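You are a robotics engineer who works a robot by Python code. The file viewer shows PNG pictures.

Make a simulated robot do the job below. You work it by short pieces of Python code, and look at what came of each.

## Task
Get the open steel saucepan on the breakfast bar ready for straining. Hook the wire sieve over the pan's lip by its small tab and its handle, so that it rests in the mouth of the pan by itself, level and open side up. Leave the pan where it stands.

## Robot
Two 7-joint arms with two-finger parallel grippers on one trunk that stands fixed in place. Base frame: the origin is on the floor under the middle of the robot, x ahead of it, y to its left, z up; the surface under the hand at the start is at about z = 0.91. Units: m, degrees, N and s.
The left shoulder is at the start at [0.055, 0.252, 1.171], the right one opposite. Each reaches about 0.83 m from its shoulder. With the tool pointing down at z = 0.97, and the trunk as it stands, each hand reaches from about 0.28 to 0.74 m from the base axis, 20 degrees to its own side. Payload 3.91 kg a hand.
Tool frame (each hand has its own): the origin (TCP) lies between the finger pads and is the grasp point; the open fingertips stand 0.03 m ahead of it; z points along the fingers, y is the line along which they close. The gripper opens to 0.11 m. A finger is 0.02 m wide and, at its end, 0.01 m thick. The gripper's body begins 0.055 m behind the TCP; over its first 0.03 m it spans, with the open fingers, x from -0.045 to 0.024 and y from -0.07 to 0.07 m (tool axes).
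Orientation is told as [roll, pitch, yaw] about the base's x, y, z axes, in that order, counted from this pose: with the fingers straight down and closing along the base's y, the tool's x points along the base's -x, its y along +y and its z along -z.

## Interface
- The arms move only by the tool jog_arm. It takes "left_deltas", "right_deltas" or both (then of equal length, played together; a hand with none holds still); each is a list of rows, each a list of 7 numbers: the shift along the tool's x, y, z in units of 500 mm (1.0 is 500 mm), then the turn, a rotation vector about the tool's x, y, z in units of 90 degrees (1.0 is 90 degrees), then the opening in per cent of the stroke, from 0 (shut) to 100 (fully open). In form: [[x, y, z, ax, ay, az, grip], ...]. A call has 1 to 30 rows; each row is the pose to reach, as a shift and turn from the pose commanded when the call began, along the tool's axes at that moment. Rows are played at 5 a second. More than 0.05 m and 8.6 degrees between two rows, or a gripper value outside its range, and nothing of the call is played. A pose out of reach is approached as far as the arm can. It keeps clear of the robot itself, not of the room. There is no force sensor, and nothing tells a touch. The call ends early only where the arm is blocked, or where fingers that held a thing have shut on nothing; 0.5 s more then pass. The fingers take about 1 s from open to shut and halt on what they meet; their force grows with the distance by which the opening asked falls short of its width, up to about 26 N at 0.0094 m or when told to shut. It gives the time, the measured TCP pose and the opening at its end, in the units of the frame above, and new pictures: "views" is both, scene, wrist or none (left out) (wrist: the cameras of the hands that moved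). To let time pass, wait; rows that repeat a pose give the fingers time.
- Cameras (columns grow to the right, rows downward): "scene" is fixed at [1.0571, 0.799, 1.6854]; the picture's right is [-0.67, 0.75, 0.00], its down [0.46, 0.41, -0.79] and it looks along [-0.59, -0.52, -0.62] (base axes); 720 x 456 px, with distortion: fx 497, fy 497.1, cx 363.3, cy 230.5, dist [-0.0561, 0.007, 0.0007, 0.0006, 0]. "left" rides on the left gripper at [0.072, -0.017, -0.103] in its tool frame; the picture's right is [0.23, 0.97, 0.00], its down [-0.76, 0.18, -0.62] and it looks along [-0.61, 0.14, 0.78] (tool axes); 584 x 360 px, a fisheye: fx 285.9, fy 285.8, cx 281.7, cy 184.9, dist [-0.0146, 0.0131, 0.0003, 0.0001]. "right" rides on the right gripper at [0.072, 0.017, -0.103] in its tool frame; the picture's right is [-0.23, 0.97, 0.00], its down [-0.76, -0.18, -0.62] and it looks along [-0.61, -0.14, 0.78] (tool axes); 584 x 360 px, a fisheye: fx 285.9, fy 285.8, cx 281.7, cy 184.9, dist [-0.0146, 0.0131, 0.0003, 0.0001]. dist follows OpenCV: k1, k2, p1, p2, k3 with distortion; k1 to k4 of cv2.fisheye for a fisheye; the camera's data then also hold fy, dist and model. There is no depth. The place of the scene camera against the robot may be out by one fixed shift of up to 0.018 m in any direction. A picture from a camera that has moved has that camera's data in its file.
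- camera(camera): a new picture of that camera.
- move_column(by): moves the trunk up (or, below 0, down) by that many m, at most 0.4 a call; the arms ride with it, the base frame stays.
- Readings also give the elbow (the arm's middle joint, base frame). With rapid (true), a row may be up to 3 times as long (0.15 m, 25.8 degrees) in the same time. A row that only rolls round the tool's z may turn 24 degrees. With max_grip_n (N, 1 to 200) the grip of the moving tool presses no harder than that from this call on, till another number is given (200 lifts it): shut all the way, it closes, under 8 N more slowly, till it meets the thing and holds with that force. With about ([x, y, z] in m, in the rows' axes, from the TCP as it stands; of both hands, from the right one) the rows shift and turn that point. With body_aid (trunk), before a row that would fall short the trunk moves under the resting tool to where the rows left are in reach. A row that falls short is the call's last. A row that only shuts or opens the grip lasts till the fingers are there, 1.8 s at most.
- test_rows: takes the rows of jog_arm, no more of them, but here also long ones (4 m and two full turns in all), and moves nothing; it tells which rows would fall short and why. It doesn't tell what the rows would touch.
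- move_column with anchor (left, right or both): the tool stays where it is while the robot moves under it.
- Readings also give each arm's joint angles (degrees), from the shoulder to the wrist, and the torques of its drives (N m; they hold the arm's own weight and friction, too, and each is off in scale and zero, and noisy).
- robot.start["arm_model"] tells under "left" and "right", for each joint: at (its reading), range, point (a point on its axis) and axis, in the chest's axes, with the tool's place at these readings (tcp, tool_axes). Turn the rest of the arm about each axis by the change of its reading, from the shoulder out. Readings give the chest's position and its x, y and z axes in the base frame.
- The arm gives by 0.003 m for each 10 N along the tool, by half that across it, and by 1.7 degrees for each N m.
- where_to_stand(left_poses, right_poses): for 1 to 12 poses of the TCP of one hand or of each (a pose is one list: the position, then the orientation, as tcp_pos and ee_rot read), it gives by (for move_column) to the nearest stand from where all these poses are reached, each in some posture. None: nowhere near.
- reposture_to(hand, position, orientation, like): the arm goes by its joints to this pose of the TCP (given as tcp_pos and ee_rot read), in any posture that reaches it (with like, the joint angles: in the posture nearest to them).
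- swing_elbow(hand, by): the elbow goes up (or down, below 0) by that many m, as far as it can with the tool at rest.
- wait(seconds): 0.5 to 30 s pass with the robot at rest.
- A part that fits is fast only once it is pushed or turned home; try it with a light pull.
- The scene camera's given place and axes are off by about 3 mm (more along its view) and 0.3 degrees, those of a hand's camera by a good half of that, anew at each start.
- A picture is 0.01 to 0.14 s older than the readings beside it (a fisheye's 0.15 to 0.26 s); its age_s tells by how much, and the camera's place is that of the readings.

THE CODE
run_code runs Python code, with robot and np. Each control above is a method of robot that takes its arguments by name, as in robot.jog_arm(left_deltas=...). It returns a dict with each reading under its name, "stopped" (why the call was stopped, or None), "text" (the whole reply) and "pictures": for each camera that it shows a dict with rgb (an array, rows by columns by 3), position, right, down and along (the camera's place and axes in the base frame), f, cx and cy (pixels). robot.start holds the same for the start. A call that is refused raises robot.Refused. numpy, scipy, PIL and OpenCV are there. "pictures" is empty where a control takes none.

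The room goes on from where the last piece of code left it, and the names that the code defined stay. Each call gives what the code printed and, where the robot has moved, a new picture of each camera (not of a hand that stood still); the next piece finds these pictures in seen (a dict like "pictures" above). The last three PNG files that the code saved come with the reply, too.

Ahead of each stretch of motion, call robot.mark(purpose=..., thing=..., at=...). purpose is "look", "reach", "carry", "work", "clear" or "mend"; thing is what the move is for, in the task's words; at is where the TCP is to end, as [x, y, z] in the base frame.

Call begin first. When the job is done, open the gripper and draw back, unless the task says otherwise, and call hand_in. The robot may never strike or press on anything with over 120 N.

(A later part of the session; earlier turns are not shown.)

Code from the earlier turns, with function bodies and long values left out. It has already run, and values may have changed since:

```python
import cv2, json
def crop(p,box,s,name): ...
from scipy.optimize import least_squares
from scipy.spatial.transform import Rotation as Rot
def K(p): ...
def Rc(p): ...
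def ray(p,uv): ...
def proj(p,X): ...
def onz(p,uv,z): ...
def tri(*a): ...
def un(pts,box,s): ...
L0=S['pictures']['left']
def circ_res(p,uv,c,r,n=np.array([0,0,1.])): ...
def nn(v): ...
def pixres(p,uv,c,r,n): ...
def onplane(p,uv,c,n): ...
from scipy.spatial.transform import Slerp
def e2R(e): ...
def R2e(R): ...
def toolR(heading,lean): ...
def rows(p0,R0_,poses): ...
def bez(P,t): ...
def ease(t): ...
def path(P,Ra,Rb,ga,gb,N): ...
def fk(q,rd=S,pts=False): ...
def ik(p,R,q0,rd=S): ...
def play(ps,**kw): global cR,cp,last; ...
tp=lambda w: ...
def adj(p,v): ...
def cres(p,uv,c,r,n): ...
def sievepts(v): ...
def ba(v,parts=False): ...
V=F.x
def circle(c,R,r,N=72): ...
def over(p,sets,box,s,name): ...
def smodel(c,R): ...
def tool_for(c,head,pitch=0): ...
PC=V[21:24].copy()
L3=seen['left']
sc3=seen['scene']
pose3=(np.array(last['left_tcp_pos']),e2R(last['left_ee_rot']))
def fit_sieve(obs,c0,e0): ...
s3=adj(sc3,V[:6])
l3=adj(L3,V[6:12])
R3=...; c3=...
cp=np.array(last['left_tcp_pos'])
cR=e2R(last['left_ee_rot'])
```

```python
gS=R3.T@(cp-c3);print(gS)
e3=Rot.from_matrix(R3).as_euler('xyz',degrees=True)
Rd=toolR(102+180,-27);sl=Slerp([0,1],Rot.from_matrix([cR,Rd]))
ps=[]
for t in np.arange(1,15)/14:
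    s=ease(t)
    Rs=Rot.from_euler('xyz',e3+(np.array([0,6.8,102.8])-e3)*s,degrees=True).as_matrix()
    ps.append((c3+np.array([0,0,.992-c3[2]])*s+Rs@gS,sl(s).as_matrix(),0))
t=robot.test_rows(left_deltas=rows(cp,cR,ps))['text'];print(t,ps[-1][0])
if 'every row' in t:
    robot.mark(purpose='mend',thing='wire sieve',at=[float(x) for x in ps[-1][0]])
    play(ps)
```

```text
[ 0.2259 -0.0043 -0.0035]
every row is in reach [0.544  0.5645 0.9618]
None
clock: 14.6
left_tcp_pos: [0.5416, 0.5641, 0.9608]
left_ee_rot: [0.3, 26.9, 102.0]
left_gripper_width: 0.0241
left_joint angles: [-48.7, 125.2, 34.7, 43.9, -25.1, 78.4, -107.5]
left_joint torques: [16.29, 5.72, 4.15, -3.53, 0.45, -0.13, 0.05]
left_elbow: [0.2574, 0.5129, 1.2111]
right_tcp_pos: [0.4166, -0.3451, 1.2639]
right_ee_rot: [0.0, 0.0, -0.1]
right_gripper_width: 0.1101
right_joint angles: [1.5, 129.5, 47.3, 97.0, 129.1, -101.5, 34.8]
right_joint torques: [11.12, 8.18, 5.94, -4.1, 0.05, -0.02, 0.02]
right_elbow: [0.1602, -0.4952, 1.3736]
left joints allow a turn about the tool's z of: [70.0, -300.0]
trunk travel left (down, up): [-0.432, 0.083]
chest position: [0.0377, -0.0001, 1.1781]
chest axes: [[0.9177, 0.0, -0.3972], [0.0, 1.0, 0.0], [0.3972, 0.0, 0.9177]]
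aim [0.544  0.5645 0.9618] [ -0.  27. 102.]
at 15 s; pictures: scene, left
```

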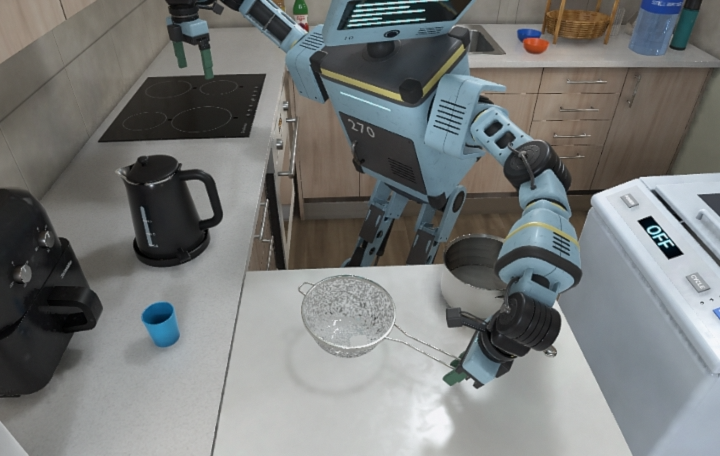

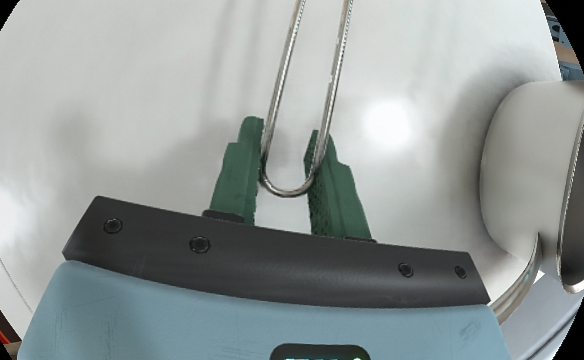

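```python
L4=seen['left'];sc4=seen['scene'];pose4=(np.array(last['left_tcp_pos']),e2R(last['left_ee_rot']))
c4=pose4[0]-Rs@gS
over(adj(sc4,V[:6]),smodel(c4,Rs),(285,260,515,400),6,'a.png')
crop(L4,(180,0,500,260),4,'b.png')
```

```text
at 15 s; pictures: a.png, b.png
```

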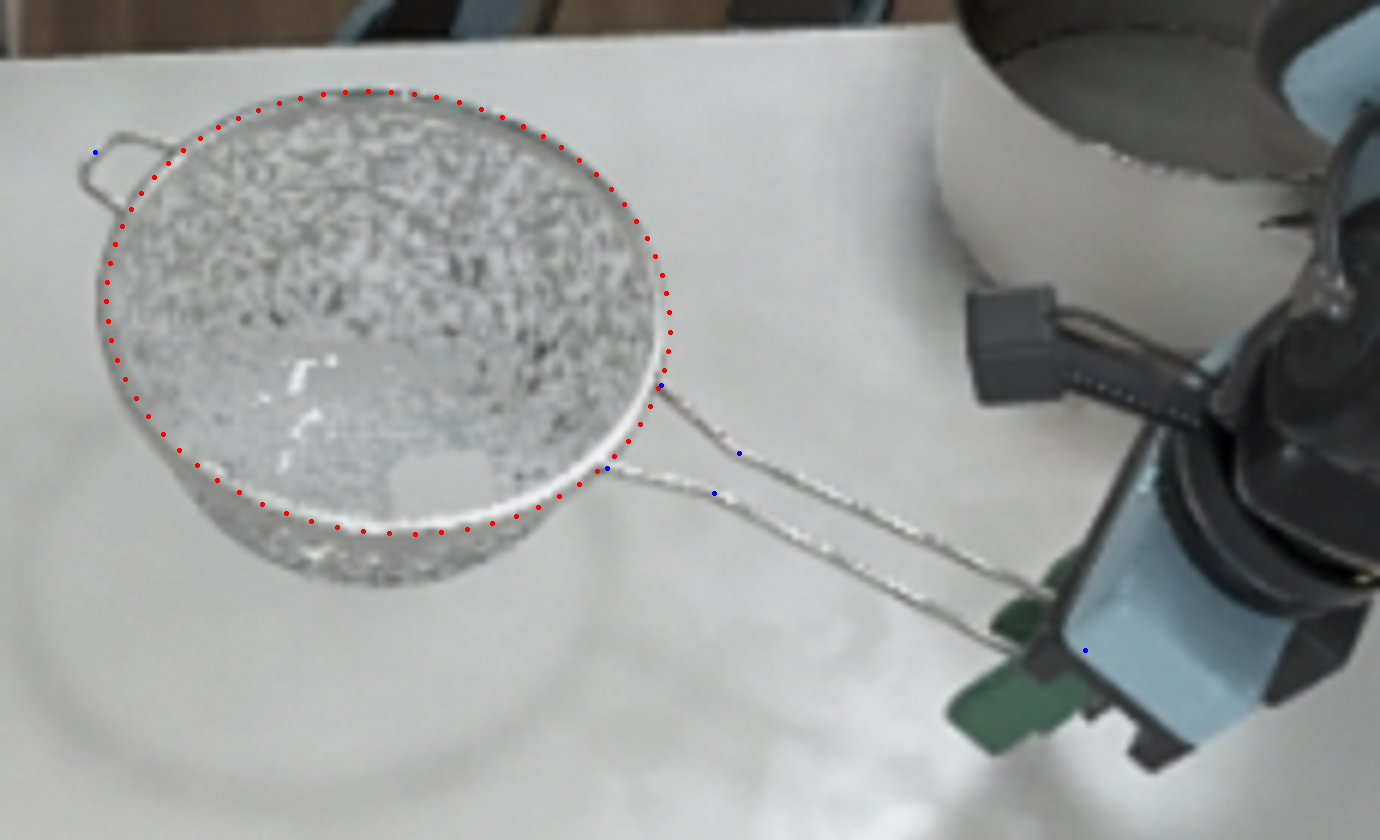

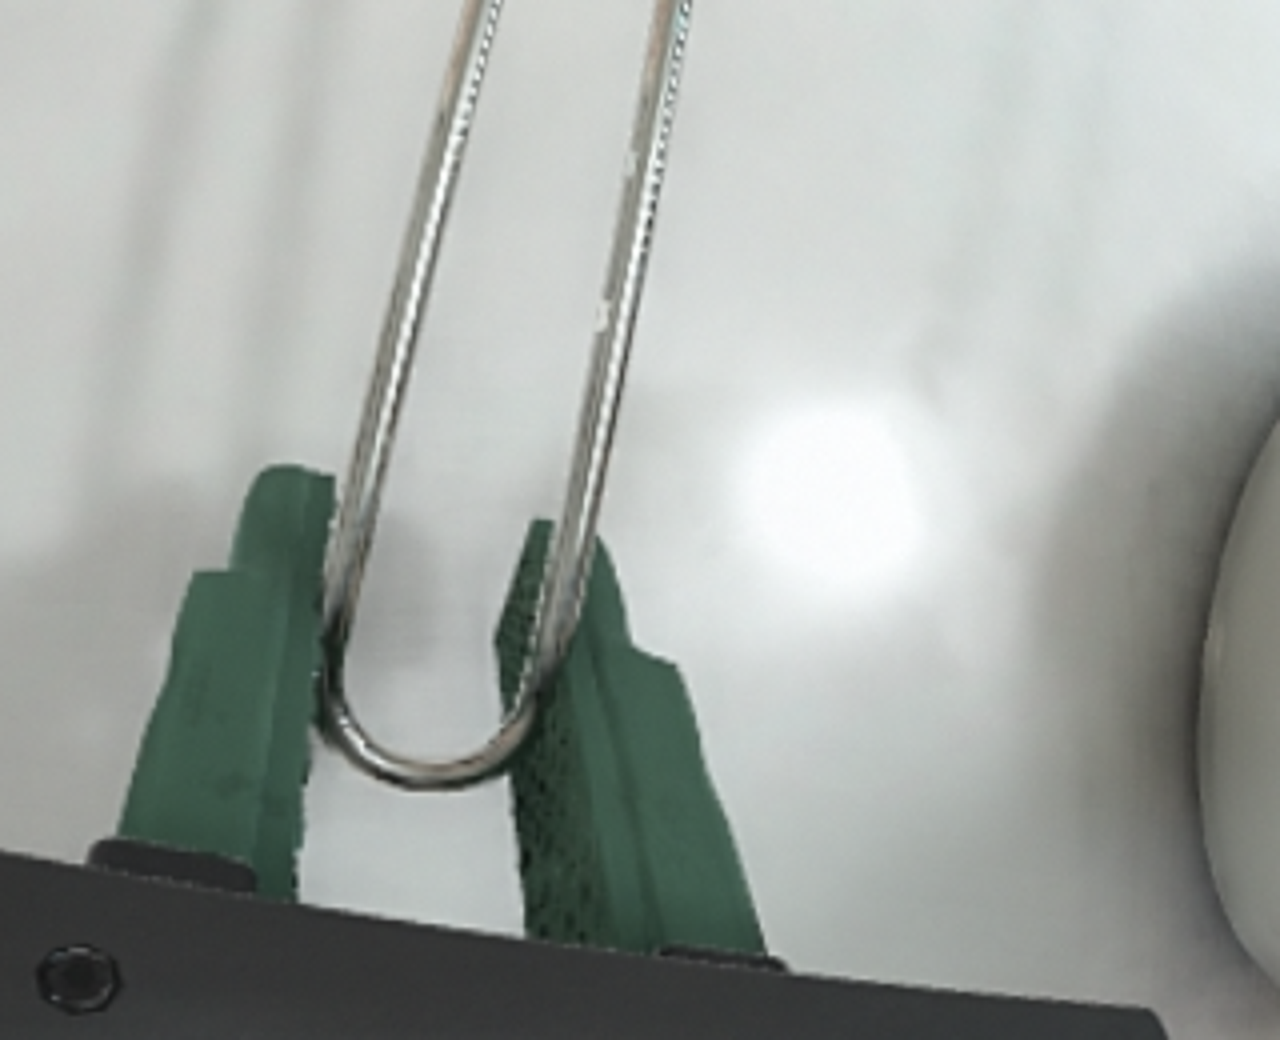

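```python
cp=pose4[0].copy();cR=pose4[1].copy()
c4=c4+np.array([.0005,-.001,0])
hd4=np.degrees(np.arctan2(*(cp-c4)[[1,0]]));print(c4,hd4)
R4=Rot.from_euler('xyz',[0,6.8,hd4],degrees=True).as_matrix()
g2=c4+R4@np.array([.135,0,0.0]);Rg2=toolR(hd4+180,-49)
ps=path([cp,(cp+g2)/2+[0,0,.008],g2],cR,Rg2,42,42,9)
t=robot.test_rows(left_deltas=rows(cp,cR,ps))['text'];print(t,g2)
if 'every row' in t:
    robot.mark(purpose='mend',thing='wire sieve handle',at=[float(x) for x in g2])
    play([(cp,cR,42)])
    if last['left_gripper_width']>.035: play(ps)
```

```text
[0.5875 0.3438 0.991 ] 101.76251703767318
every row is in reach [0.5601 0.4751 0.975 ]
None
clock: 15.3
left_tcp_pos: [0.5422, 0.5647, 0.9602]
left_ee_rot: [0.3, 26.9, 102.0]
left_gripper_width: 0.0466
left_joint angles: [-49.1, 125.5, 34.8, 43.3, -24.9, 78.7, -107.8]
left_joint torques: [16.9, 4.9, 3.93, -3.36, 0.42, 0.1, -0.01]
left_elbow: [0.2607, 0.514, 1.2093]
right_tcp_pos: [0.4165, -0.3451, 1.2639]
right_ee_rot: [0.0, 0.0, -0.1]
right_gripper_width: 0.1101
right_joint angles: [1.5, 129.5, 47.3, 97.0, 129.1, -101.5, 34.8]
right_joint torques: [10.77, 8.05, 6.1, -3.98, 0.03, 0.01, 0.03]
right_elbow: [0.1602, -0.4952, 1.3736]
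left joints allow a turn about the tool's z of: [70.0, -300.0]
trunk travel left (down, up): [-0.432, 0.083]
chest position: [0.0377, -0.0001, 1.1781]
chest axes: [[0.9178, 0.0, -0.3971], [0.0, 1.0, 0.0], [0.3971, 0.0, 0.9178]]
aim [0.5416 0.5641 0.9608] [  0.3  26.9 102. ]
None
clock: 17.9
left_tcp_pos: [0.5614, 0.4754, 0.9749]
left_ee_rot: [-0.2, 48.6, 101.7]
left_gripper_width: 0.0466
left_joint angles: [-52.6, 123.4, 43.3, 51.4, -10.4, 77.7, -107.6]
left_joint torques: [16.24, 4.3, 5.25, -3.01, 0.8, 0.14, -0.01]
left_elbow: [0.2555, 0.5189, 1.1999]
right_tcp_pos: [0.4165, -0.3451, 1.2639]
right_ee_rot: [0.0, 0.0, -0.1]
right_gripper_width: 0.1101
right_joint angles: [1.5, 129.5, 47.3, 97.0, 129.1, -101.5, 34.8]
right_joint torques: [11.14, 7.75, 5.9, -4.38, -0.02, 0.03, 0.07]
right_elbow: [0.1602, -0.4952, 1.3736]
left joints allow a turn about the tool's z of: [70.0, -300.0]
trunk travel left (down, up): [-0.432, 0.083]
chest position: [0.0376, -0.0001, 1.1781]
chest axes: [[0.9178, 0.0, -0.3971], [0.0, 1.0, 0.0], [0.3971, 0.0, 0.9178]]
aim [0.5601 0.4751 0.975 ] [ -0.      49.     101.7625]
at 18 s; pictures: scene, left
```

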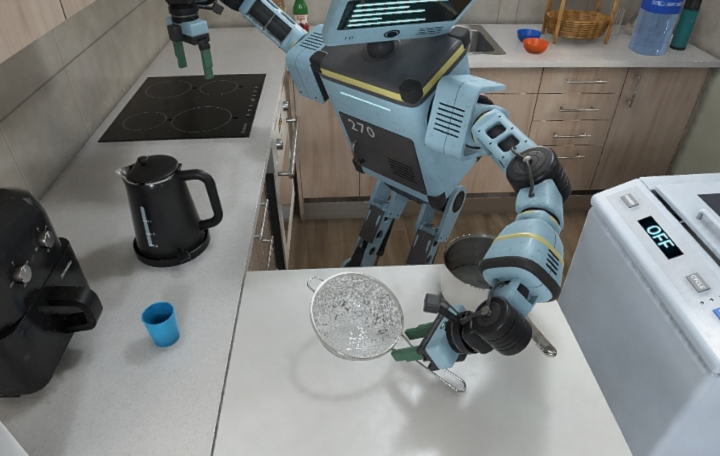

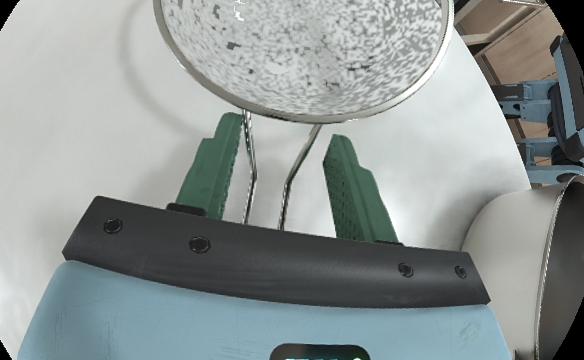

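```python
pose5=(np.array(last['left_tcp_pos']),e2R(last['left_ee_rot']))
L5a=seen['left']
sc5=robot.camera(camera='scene')['pictures']['scene'];L5=robot.camera(camera='left')['pictures']['left']
print(np.abs(L5['rgb'][:130,150:460].astype(float)-L5a['rgb'][:130,150:460]).mean())
crop(sc5,(285,260,515,400),6,'a.png')
crop(L5,(140,0,470,260),4,'b.png')
```

```text
6.2924731182795695
at 18 s; pictures: a.png, b.png
```

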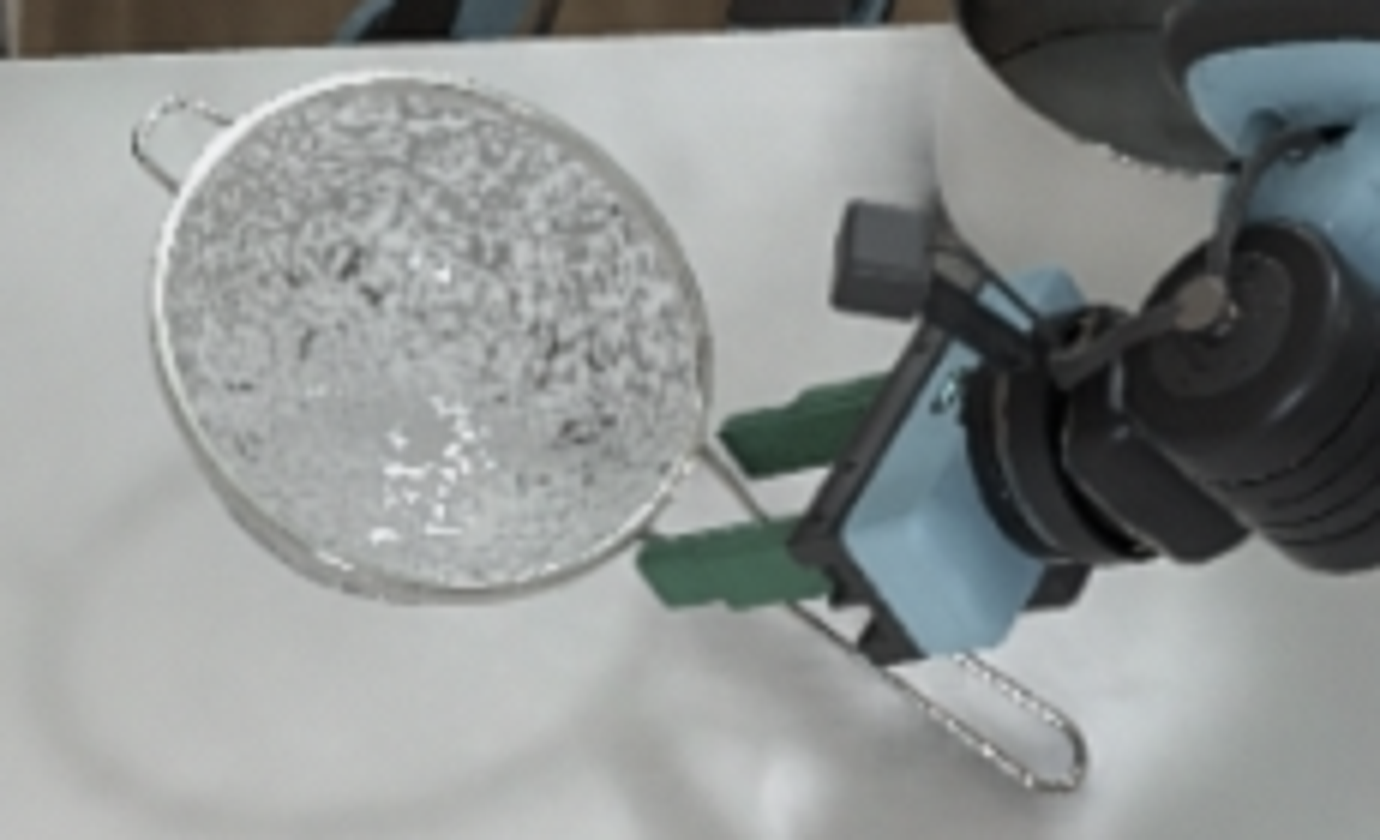

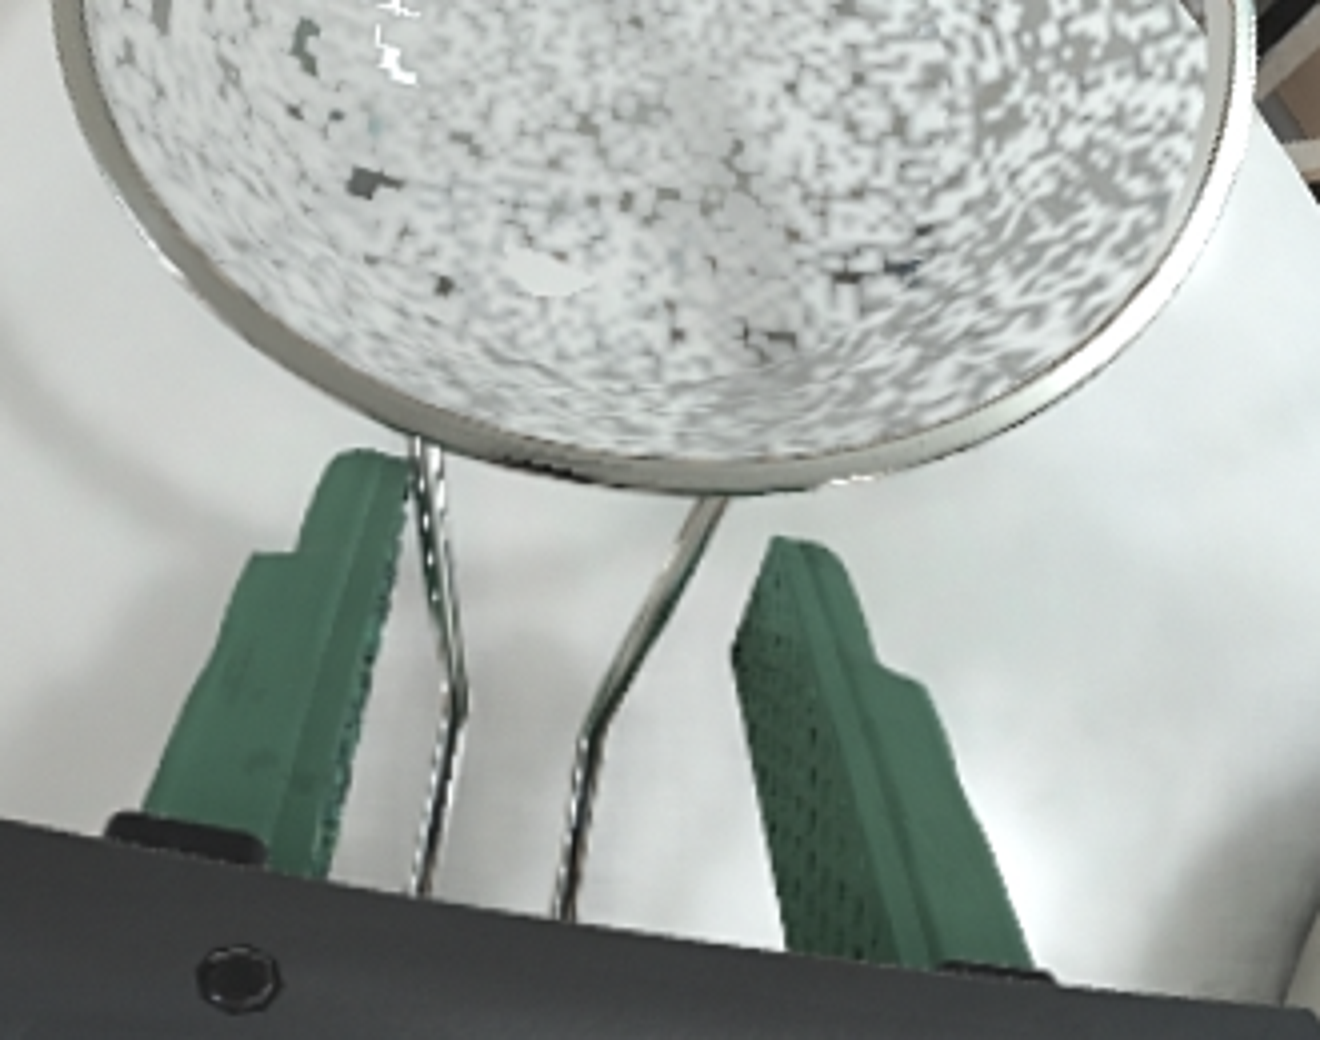

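```python
s5=adj(sc5,V[:6]);l5=adj(L5,V[6:12])
o5=[(s5,'rim',un([(150,300),(172,200),(235,122),(310,82),(390,70),(490,88),(590,145),(670,235),(713,360),(695,455),(630,545),(560,583),(470,595),(370,578),(270,520),(190,425)],(285,260),6),1),
 (s5,[0,4,5],un([(703,447),(1072,781),(152,120)],(285,260),6),.6),
 (l5,'rim',un([(52,10),(80,130),(165,268),(290,370),(410,435),(550,478),(700,496),(850,486),(1000,438),(1130,345),(1215,220),(1255,60)],(140,0),4),2),
 (l5,[0,1,2,3],un([(712,497),(426,440),(590,738),(457,712)],(140,0),4),2)]
c5,R5=fit_sieve(o5,c4,[0,18,102])
for X in c5+sievepts(V[35:43])@R5.T: print(X,pose5[1].T@(X-pose5[0]))
print(R5.T@(pose5[0]-c5))
L5c=robot.camera(camera='left')['pictures']['left']
print(np.abs(L5['rgb'][:130,150:460].astype(float)-L5c['rgb'][:130,150:460]).mean())
over(adj(L5c,V[6:12]),smodel(c5,R5),(140,0,470,260),4,'b.png')
```

```text
sieve [0.5895 0.3696 0.9996] [  4.4228  22.2917 103.2596] [ 1.7  1.5  1.1  1.   0.7  0.1 -0.5 -0.5  0.  -0.6 -0.5 -0.4 -0.6 -0.2
 -0.1  0.4 -0.7  0.6  1.9  0.4 -0.3 -1.2 -0.2  0.1  0.4 -0.2  0.   0.1
  0.3  0.7  0.8  0.4 -0.2 -0.4  0.4 -0.  -0.3  0.4  0.5 -1.8  0.1 -1.5]
[0.5526 0.4437 0.9656] [0.0124 0.0151 0.028 ]
[0.5894 0.4512 0.9629] [ 0.0105 -0.0224  0.03  ]
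[0.5555 0.4743 0.9529] [-0.0166  0.0061  0.0145]
[0.573  0.4779 0.9516] [-0.0175 -0.0118  0.0154]
[0.5393 0.5822 0.909 ] [-0.1216 -0.0002 -0.0382]
[0.6133 0.2678 1.04  ] [ 0.1902 -0.0084  0.1174]
[0.1106 0.0045 0.0184]
2.8427708850289495
at 18 s; pictures: b.png
```

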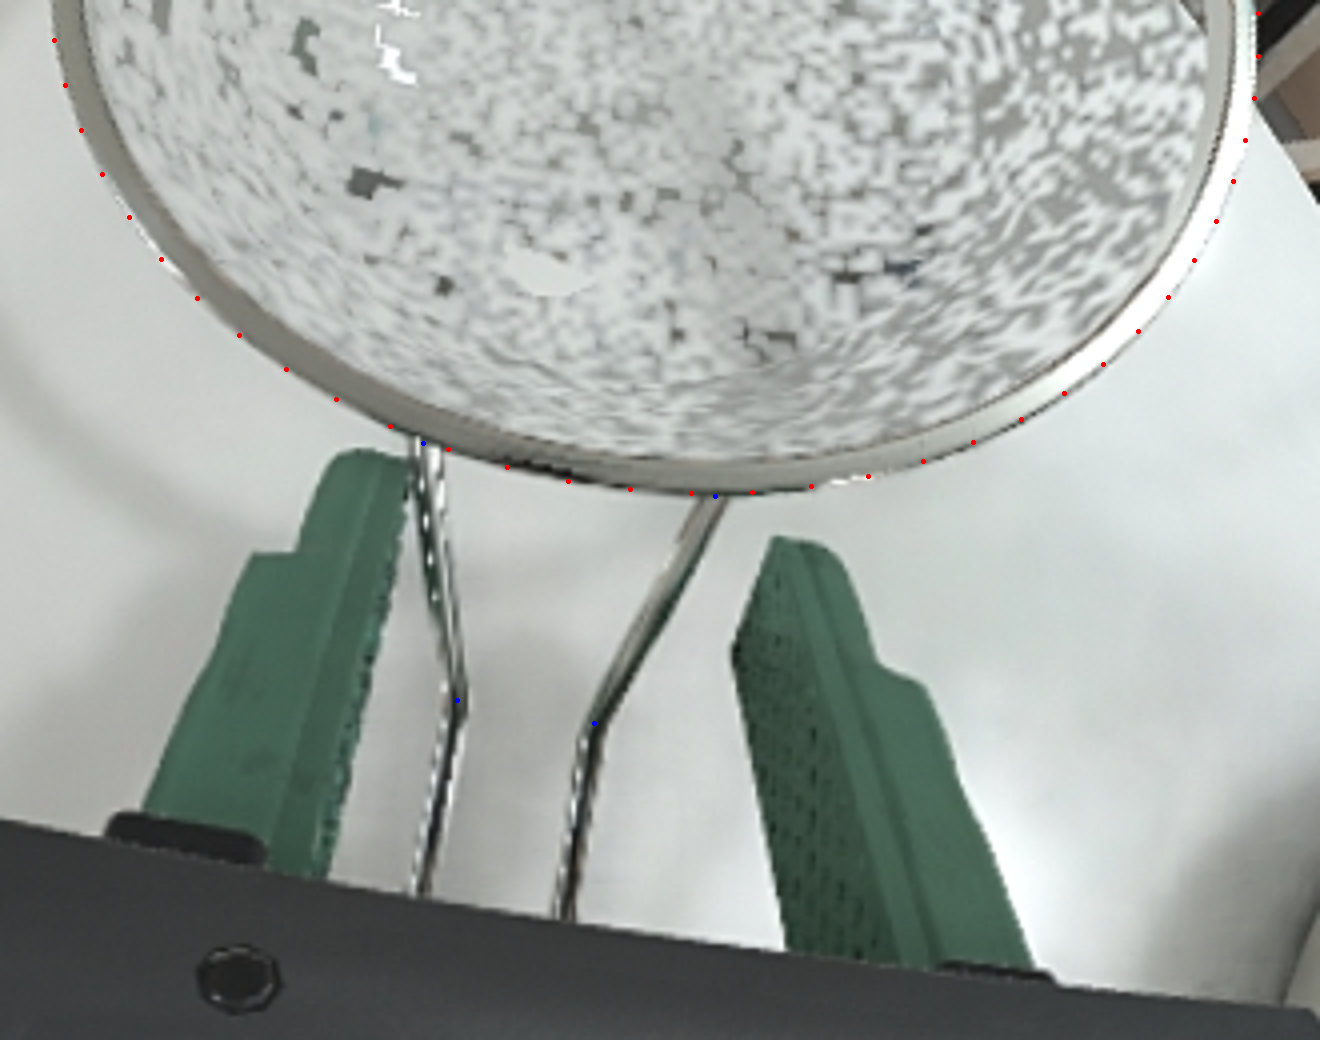

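```python
cp=pose5[0].copy();cR=pose5[1].copy()
g3=c5+R5@np.array([.135,0,-.001]);Rg3=R5@toolR(180,-36)
print(g3,R2e(Rg3))
ps=path([cp,cp+R5[:,0]*.02,g3],cR,Rg3,42,42,5)
print(robot.test_rows(left_deltas=rows(cp,cR,ps))['text'])
for X in ([-.045,0,-.055],[-.045,.07,-.055],[-.045,-.07,-.055],[-.01,0,.03],[0,0,-.19]): print(g3+Rg3@X)
def segd(a,b,c,d):
    t=np.linspace(0,1,60)[:,None];A=a+t*(b-a);B=c+t*(d-c);return np.linalg.norm(A[:,None]-B[None],axis=2).min()
el=np.array(last['left_elbow'])
print(segd(cp-.19*cR[:,2],el,PC,V[25:28]),segd(g3-.19*Rg3[:,2],el-[0,0,.03],PC,V[25:28]))
```

```text
[0.5609 0.4908 0.9474] [  7.7635  58.1156 108.1825]
every row is in reach
[0.5461 0.5597 0.938 ]
[0.4777 0.5457 0.943 ]
[0.6145 0.5737 0.933 ]
[0.5633 0.4706 0.9233]
[0.5354 0.6507 1.0469]
0.14107672015436887 0.09427456420625259
at 18 s; pictures: scene
```

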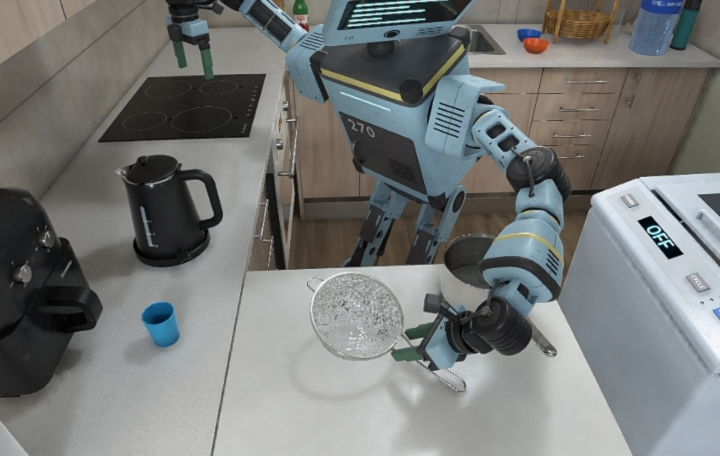

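```python
g3=c5+R5@np.array([.135,0,.002]);Rg3=R5@toolR(180,-34)
ps=path([cp,cp+R5[:,0]*.02,g3],cR,Rg3,42,42,5)
def play(ps,**kw):
    global cp,cR,last
    last=robot.jog_arm(left_deltas=rows(cp,cR,ps),**kw)
    print(last['stopped'],[(k,last[k]) for k in ('clock','left_tcp_pos','left_ee_rot','left_gripper_width','left_joint angles','left_joint torques','left_elbow')])
    cp,cR=ps[-1][0].copy(),ps[-1][1].copy()
    print('aim',cp,R2e(cR))
    return last
robot.mark(purpose='mend',thing='wire sieve handle',at=[float(x) for x in g3])
play(ps)
e=Rg3.T@(np.array(last['left_tcp_pos'])-g3);print('err tool',e)
if last['stopped'] is None and np.linalg.norm(e)<.005:
    play([(cp,cR,0)]*3)
```

```text
None [('clock', 19.3), ('left_tcp_pos', [0.5605, 0.493, 0.9495]), ('left_ee_rot', [7.5, 56.3, 107.7]), ('left_gripper_width', 0.0466), ('left_joint angles', [-66.6, 132.5, 35.9, 28.0, 11.8, 94.3, -115.2]), ('left_joint torques', [17.43, 0.71, 2.92, -4.26, 0.64, 0.33, 0.02]), ('left_elbow', [0.2897, 0.488, 1.1473])]
aim [0.5609 0.492  0.9502] [  7.3564  56.133  107.6977]
err tool [-0.0012  0.0001 -0.0005]
None [('clock', 20.2), ('left_tcp_pos', [0.5605, 0.4928, 0.9492]), ('left_ee_rot', [7.5, 56.3, 107.7]), ('left_gripper_width', 0.0255), ('left_joint angles', [-66.6, 132.5, 36.1, 28.0, 11.7, 94.2, -115.1]), ('left_joint torques', [17.63, 0.17, 2.41, -4.14, 0.58, 0.36, 0.01]), ('left_elbow', [0.2897, 0.488, 1.1473])]
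aim [0.5609 0.492  0.9502] [  7.3564  56.133  107.6977]
at 20 s; pictures: scene, left
```

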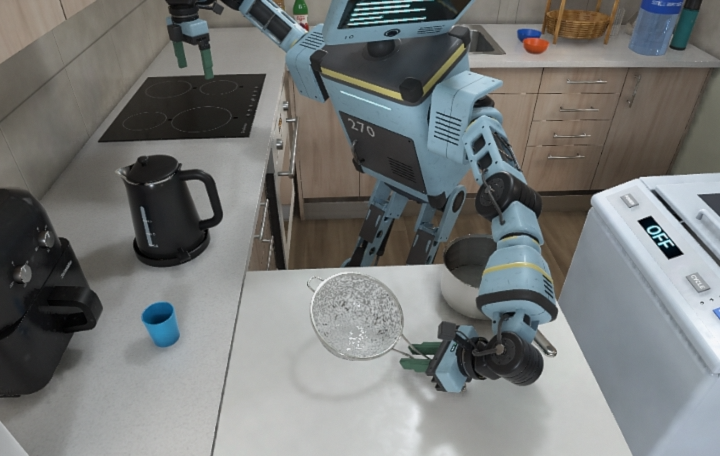

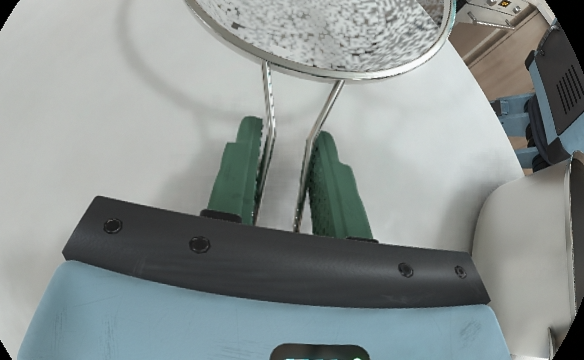

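```python
L6=seen['left'];sc6=seen['scene'];pose6=(np.array(last['left_tcp_pos']),e2R(last['left_ee_rot']))
r=robot.wait(seconds=1.0);print(r['clock'],r['left_gripper_width'],r['left_tcp_pos'])
L6b=robot.camera(camera='left')['pictures']['left']
crop(np.hstack([L6['rgb'][:260,170:470],L6b['rgb'][:260,170:470]]),(0,0,600,260),3,'a.png')
over(adj(L6b,V[6:12]),smodel(c5,R5),(170,0,470,260),4,'b.png')
```

```text
21.2 0.0255 [0.5605, 0.4928, 0.9492]
at 21 s; pictures: scene, a.png, b.png
```

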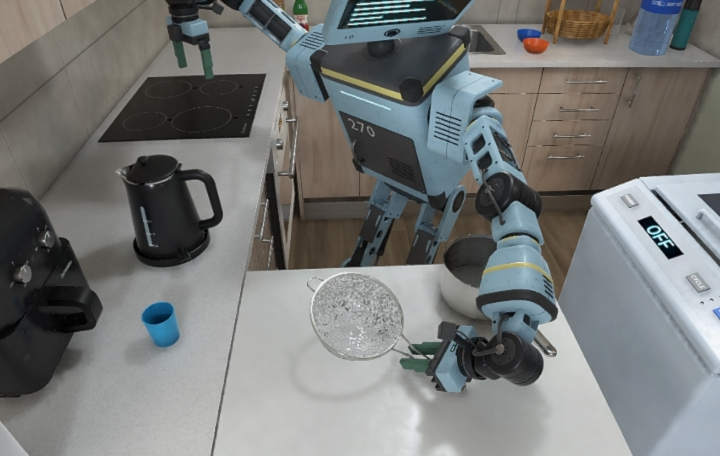

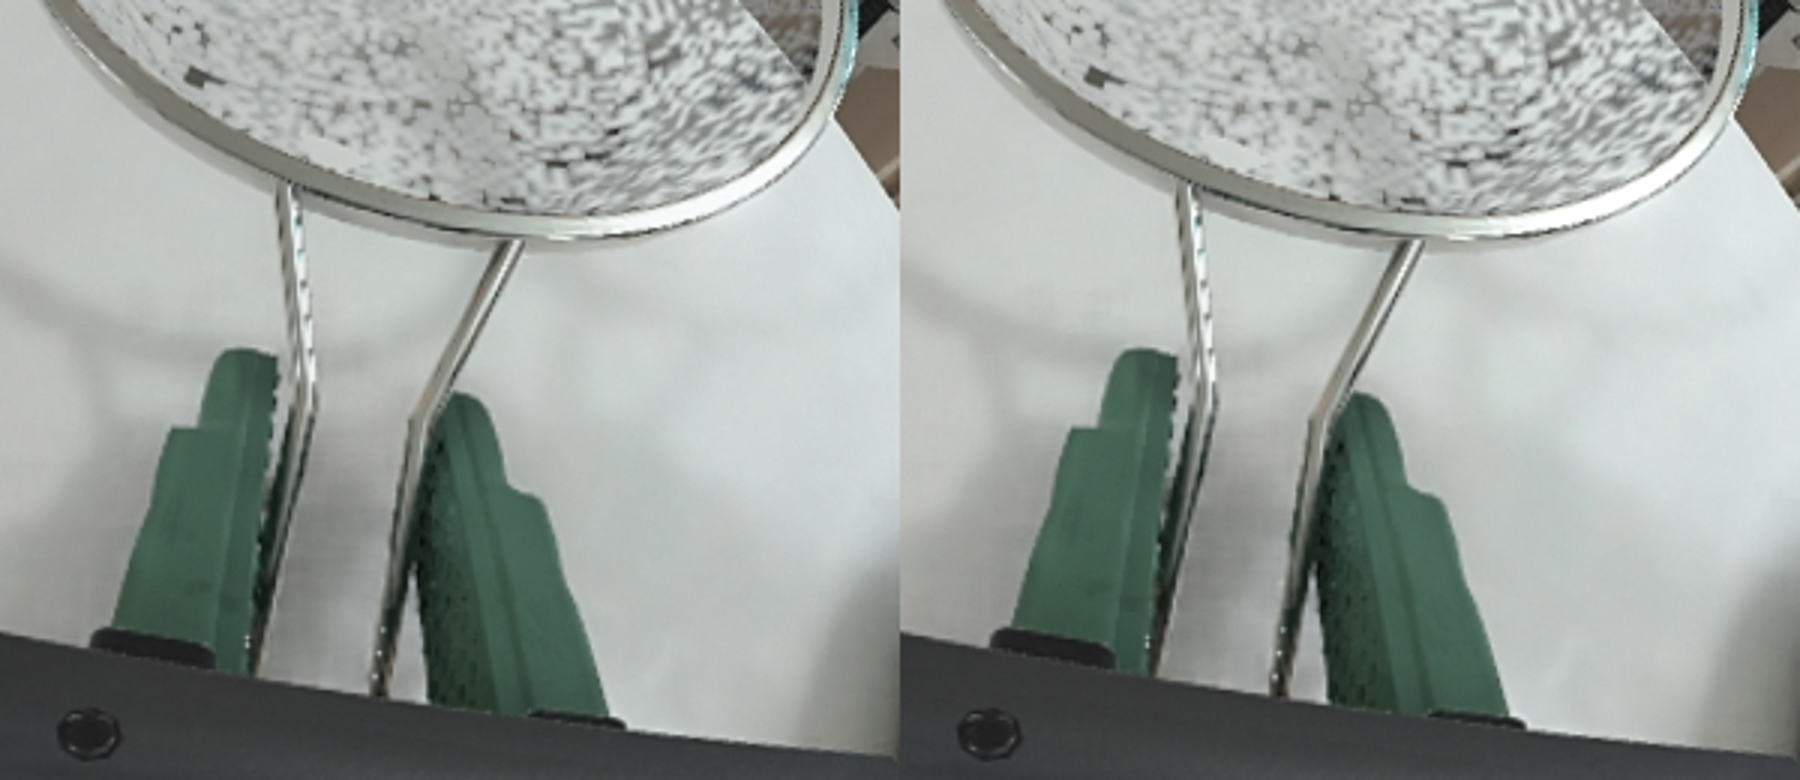

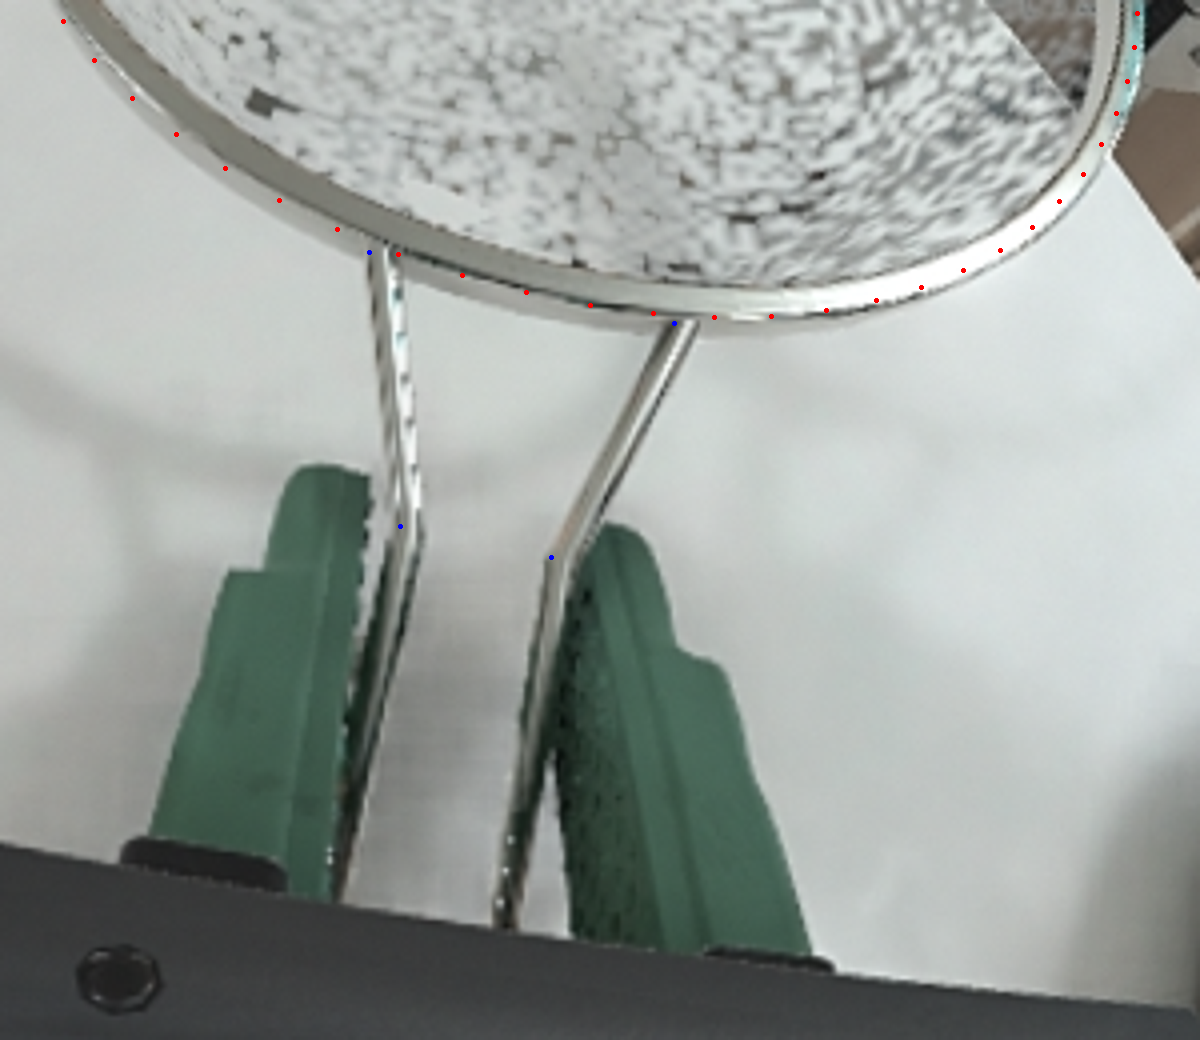

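```python
cp=pose6[0].copy();cR=pose6[1].copy()
cT=cR.T@(c5-cp);RT=cR.T@R5
def spath(P,Ra,Rb,N):
    out=[]
    for c_,Rs,g in path(P,Ra,Rb,0,0,N):
        R=Rs@RT.T;out.append((c_-R@cT,R,0))
    return out
def SR(head,pitch=0,roll=0): return Rot.from_euler('xyz',[roll,pitch,head],degrees=True).as_matrix()
c7=np.r_[c5[:2],1.015]
ps=spath([c5,c7,c7],R5,SR(104),9)
t=robot.test_rows(left_deltas=rows(cp,cR,ps))['text'];print(t)
if 'every row' in t:
    robot.mark(purpose='carry',thing='wire sieve',at=[float(x) for x in ps[-1][0]])
    play(ps)
    pose7=(np.array(last['left_tcp_pos']),e2R(last['left_ee_rot']))
    L7=robot.camera(camera='left')['pictures']['left'];sc7=robot.camera(camera='scene')['pictures']['scene']
    m=smodel(pose7[0]+pose7[1]@cT,pose7[1]@RT)
    over(adj(sc7,V[:6]),m,(285,250,515,400),6,'a.png')
    over(adj(L7,V[6:12]),m,(170,0,470,260),4,'b.png')
```

```text
every row is in reach
None [('clock', 23.4), ('left_tcp_pos', [0.5569, 0.5021, 1.0151]), ('left_ee_rot', [0.4, 34.3, 104.2]), ('left_gripper_width', 0.0255), ('left_joint angles', [-34.9, 129.1, 19.9, 56.0, -10.4, 74.1, -103.7]), ('left_joint torques', [17.82, 8.76, 4.8, -3.98, 0.76, 0.12, 0.05]), ('left_elbow', [0.2549, 0.505, 1.2606])]
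aim [0.5565 0.5018 1.0164] [  0.1281  34.1658 103.9757]
at 23 s; pictures: scene, left, a.png, b.png
```

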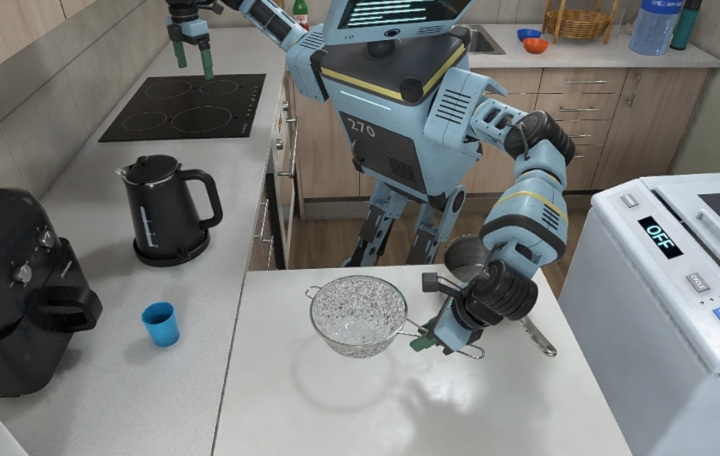

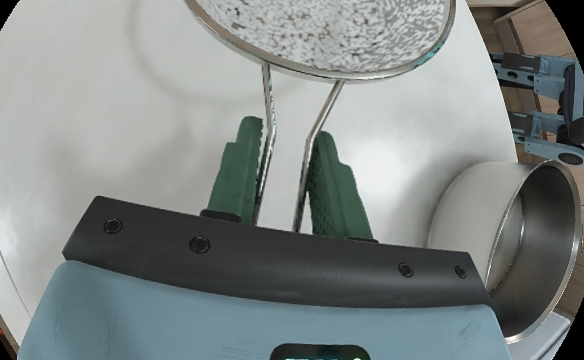

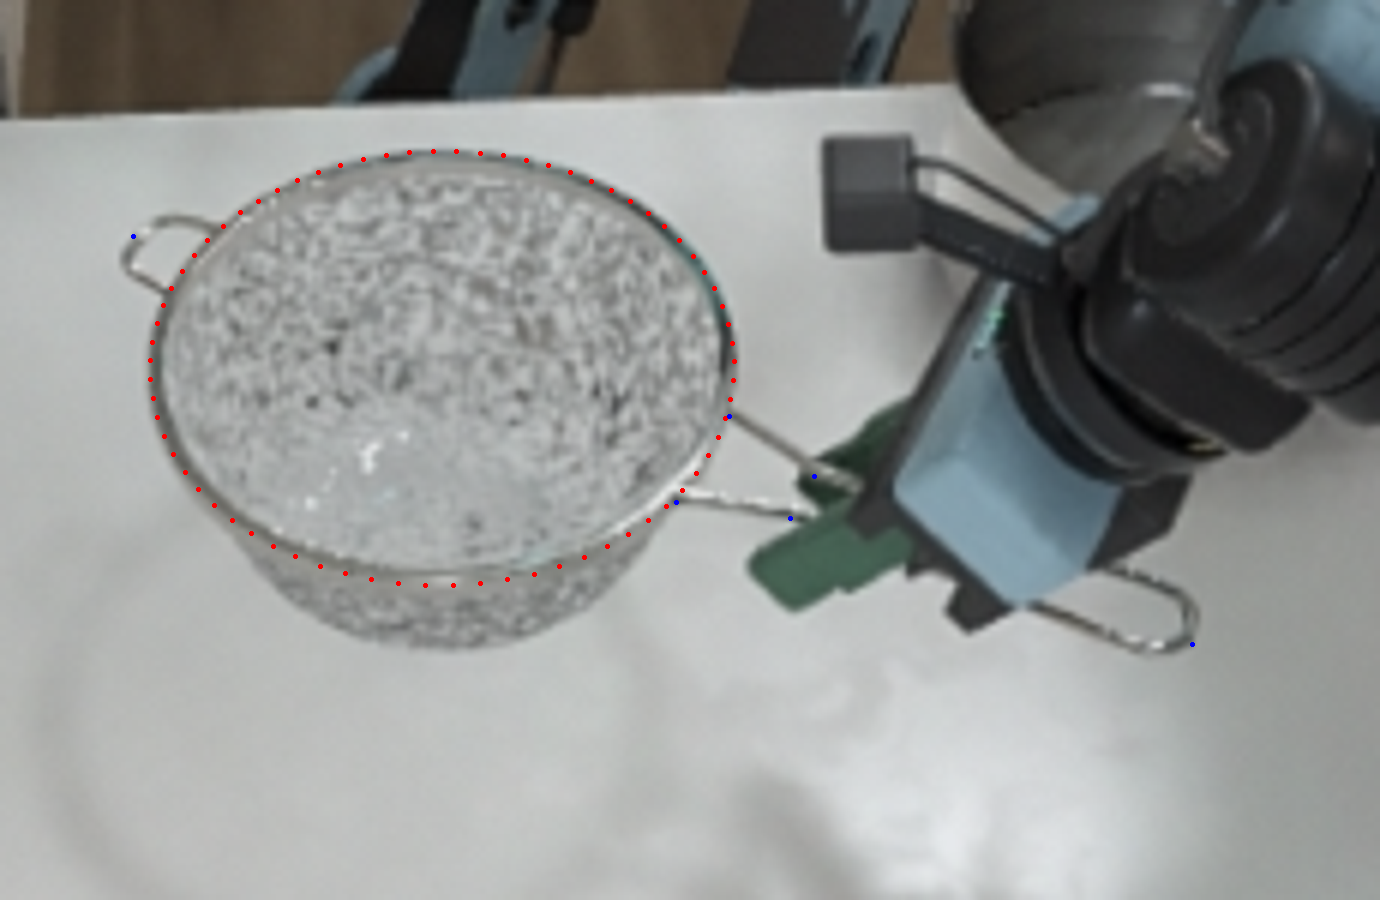

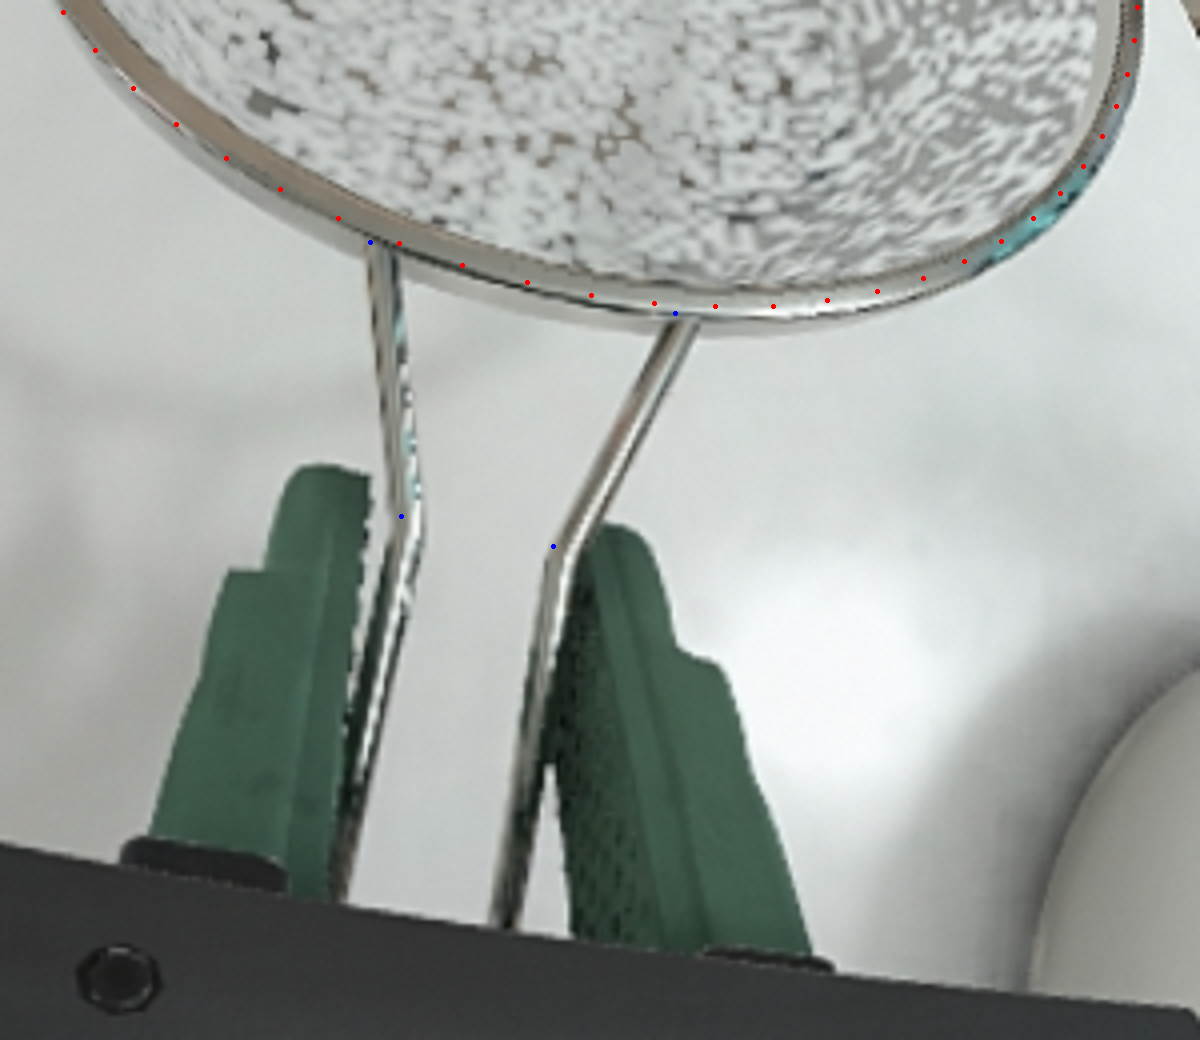

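```python
cp=pose7[0].copy();cR=pose7[1].copy()
c7,R7=fit_sieve([(adj(sc7,V[:6]),'rim',un([(150,370),(168,290),(230,216),(330,165),(440,149),(550,162),(650,212),(718,290),(737,365),(705,455),(620,532),(530,568),(440,579),(330,562),(235,515),(175,452)],(285,250),6),1),
 (adj(sc7,V[:6]),[0,1,4,5],un([(731,412),(682,493),(1186,636),(138,236)],(285,250),6),.7),
 (adj(L7,V[6:12]),'rim',un([(58,5),(135,92),(260,182),(400,254),(560,299),(760,321),(900,304),(1020,250),(1100,170),(1143,40)],(170,0),4),2),
 (adj(L7,V[6:12]),[0,1,2,3],un([(683,320),(381,246),(561,558),(412,530)],(170,0),4),2)],c7,[0,0,104])
cT=cR.T@(c7-cp);RT=cR.T@R7
def shift_in_hand(p):
    g=lambda a:cv2.cvtColor(a,cv2.COLOR_RGB2GRAY)
    m=cv2.matchTemplate(g(p['rgb'])[10:140,220:400],g(L7['rgb'])[40:110,250:370],cv2.TM_CCOEFF_NORMED)
    _,mx,_,loc=cv2.minMaxLoc(m);return mx,np.array(loc)-30
cm=np.array([.50,.40,1.115]);ch=PC+[0,0,.105]
ps=spath([c7,c7+[0,0,.08],cm],R7,SR(106),12)
ps2=spath([cm,ch+[.03,-.01,.02],ch],SR(106),SR(110),15)
t=robot.test_rows(left_deltas=rows(cp,cR,ps+ps2+spath([ch,PC],SR(110),SR(110),3)))['text'];print(t)
if 'every row' in t:
    robot.mark(purpose='carry',thing='wire sieve',at=[float(x) for x in tool_for(PC,110)[0]])
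    play(ps,views='wrist')
    mx,sh=shift_in_hand(last['pictures']['left']);print(mx,sh)
    L8=last['pictures']['left']
    if mx>.7 and np.abs(sh).max()<=2: play(ps2)
```

```text
sieve [0.5888 0.3706 1.0151] [ -0.241    0.0599 104.1071] [ 0.8  0.8  0.6  0.4  0.1  0.2 -0.3 -0.5 -0.3 -0.9 -0.8 -0.4 -0.1 -0.
  0.2  0.7  0.6  0.1 -0.1  1.2  2.8  0.8 -0.1 -0.7  0.5  0.5  0.4  1.
  0.6  0.8  1.   0.8  0.6  0.1  0.4  0.1 -0.2  0.2  0.4 -0.2 -0.1 -0.6]
every row is in reach
None [('clock', 26.1), ('left_tcp_pos', [0.4635, 0.529, 1.1161]), ('left_ee_rot', [0.7, 34.3, 105.8]), ('left_gripper_width', 0.0255), ('left_joint angles', [0.9, 119.4, 3.6, 73.7, -22.6, 80.0, -93.5]), ('left_joint torques', [11.21, 16.03, 6.85, -3.55, 0.89, 0.15, 0.01]), ('left_elbow', [0.1442, 0.5391, 1.314])]
aim [0.4638 0.5304 1.1151] [  0.6914  34.2394 106.2568]
0.893731415271759 [0 0]
None [('clock', 29.6), ('left_tcp_pos', [0.2581, 0.5965, 1.1076]), ('left_ee_rot', [0.4, 33.8, 109.9]), ('left_gripper_width', 0.0255), ('left_joint angles', [57.7, 126.6, -55.4, 93.1, -26.4, 82.5, -104.4]), ('left_joint torques', [1.46, 14.99, 6.69, -3.07, 0.77, 0.12, -0.02]), ('left_elbow', [-0.0314, 0.5338, 1.3268])]
aim [0.258  0.5964 1.1071] [  0.6914  34.2394 110.2568]
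at 30 s; pictures: scene, left
```

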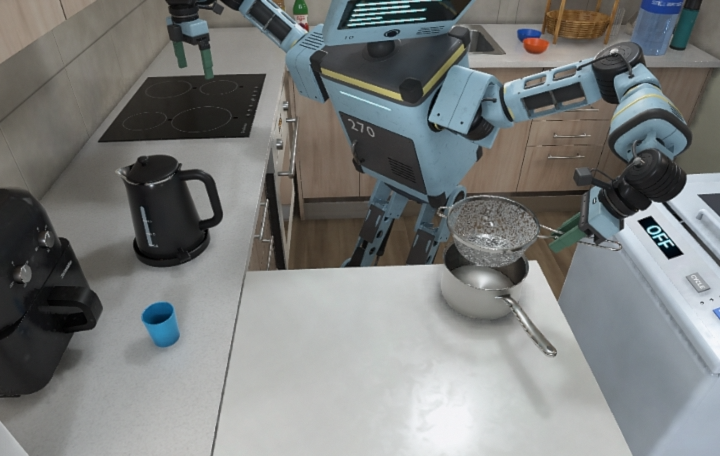

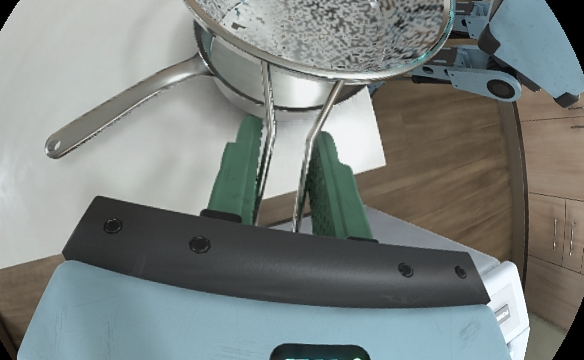

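```python
pose9=(np.array(last['left_tcp_pos']),e2R(last['left_ee_rot']));L9=seen['left'];sc9=seen['scene']
print(shift_in_hand(L9))
c9=pose9[0]+pose9[1]@cT;R9=pose9[1]@RT;print(c9)
m=smodel(c9,R9)+[(circle(PC,np.eye(3),V[24]),'lime'),(V[None,25:28],'lime')]
over(adj(sc9,V[:6]),m,(420,180,635,370),6,'a.png')
over(adj(L9,V[6:12]),m,(160,0,470,170),5,'b.png')
over(adj(L8,V[6:12]),m[2:],(320,60,584,300),5,'c.png')
```

```text
(0.3356192409992218, array([0, 0]))
[0.3029 0.4688 1.1064]
at 30 s; pictures: a.png, b.png, c.png
```

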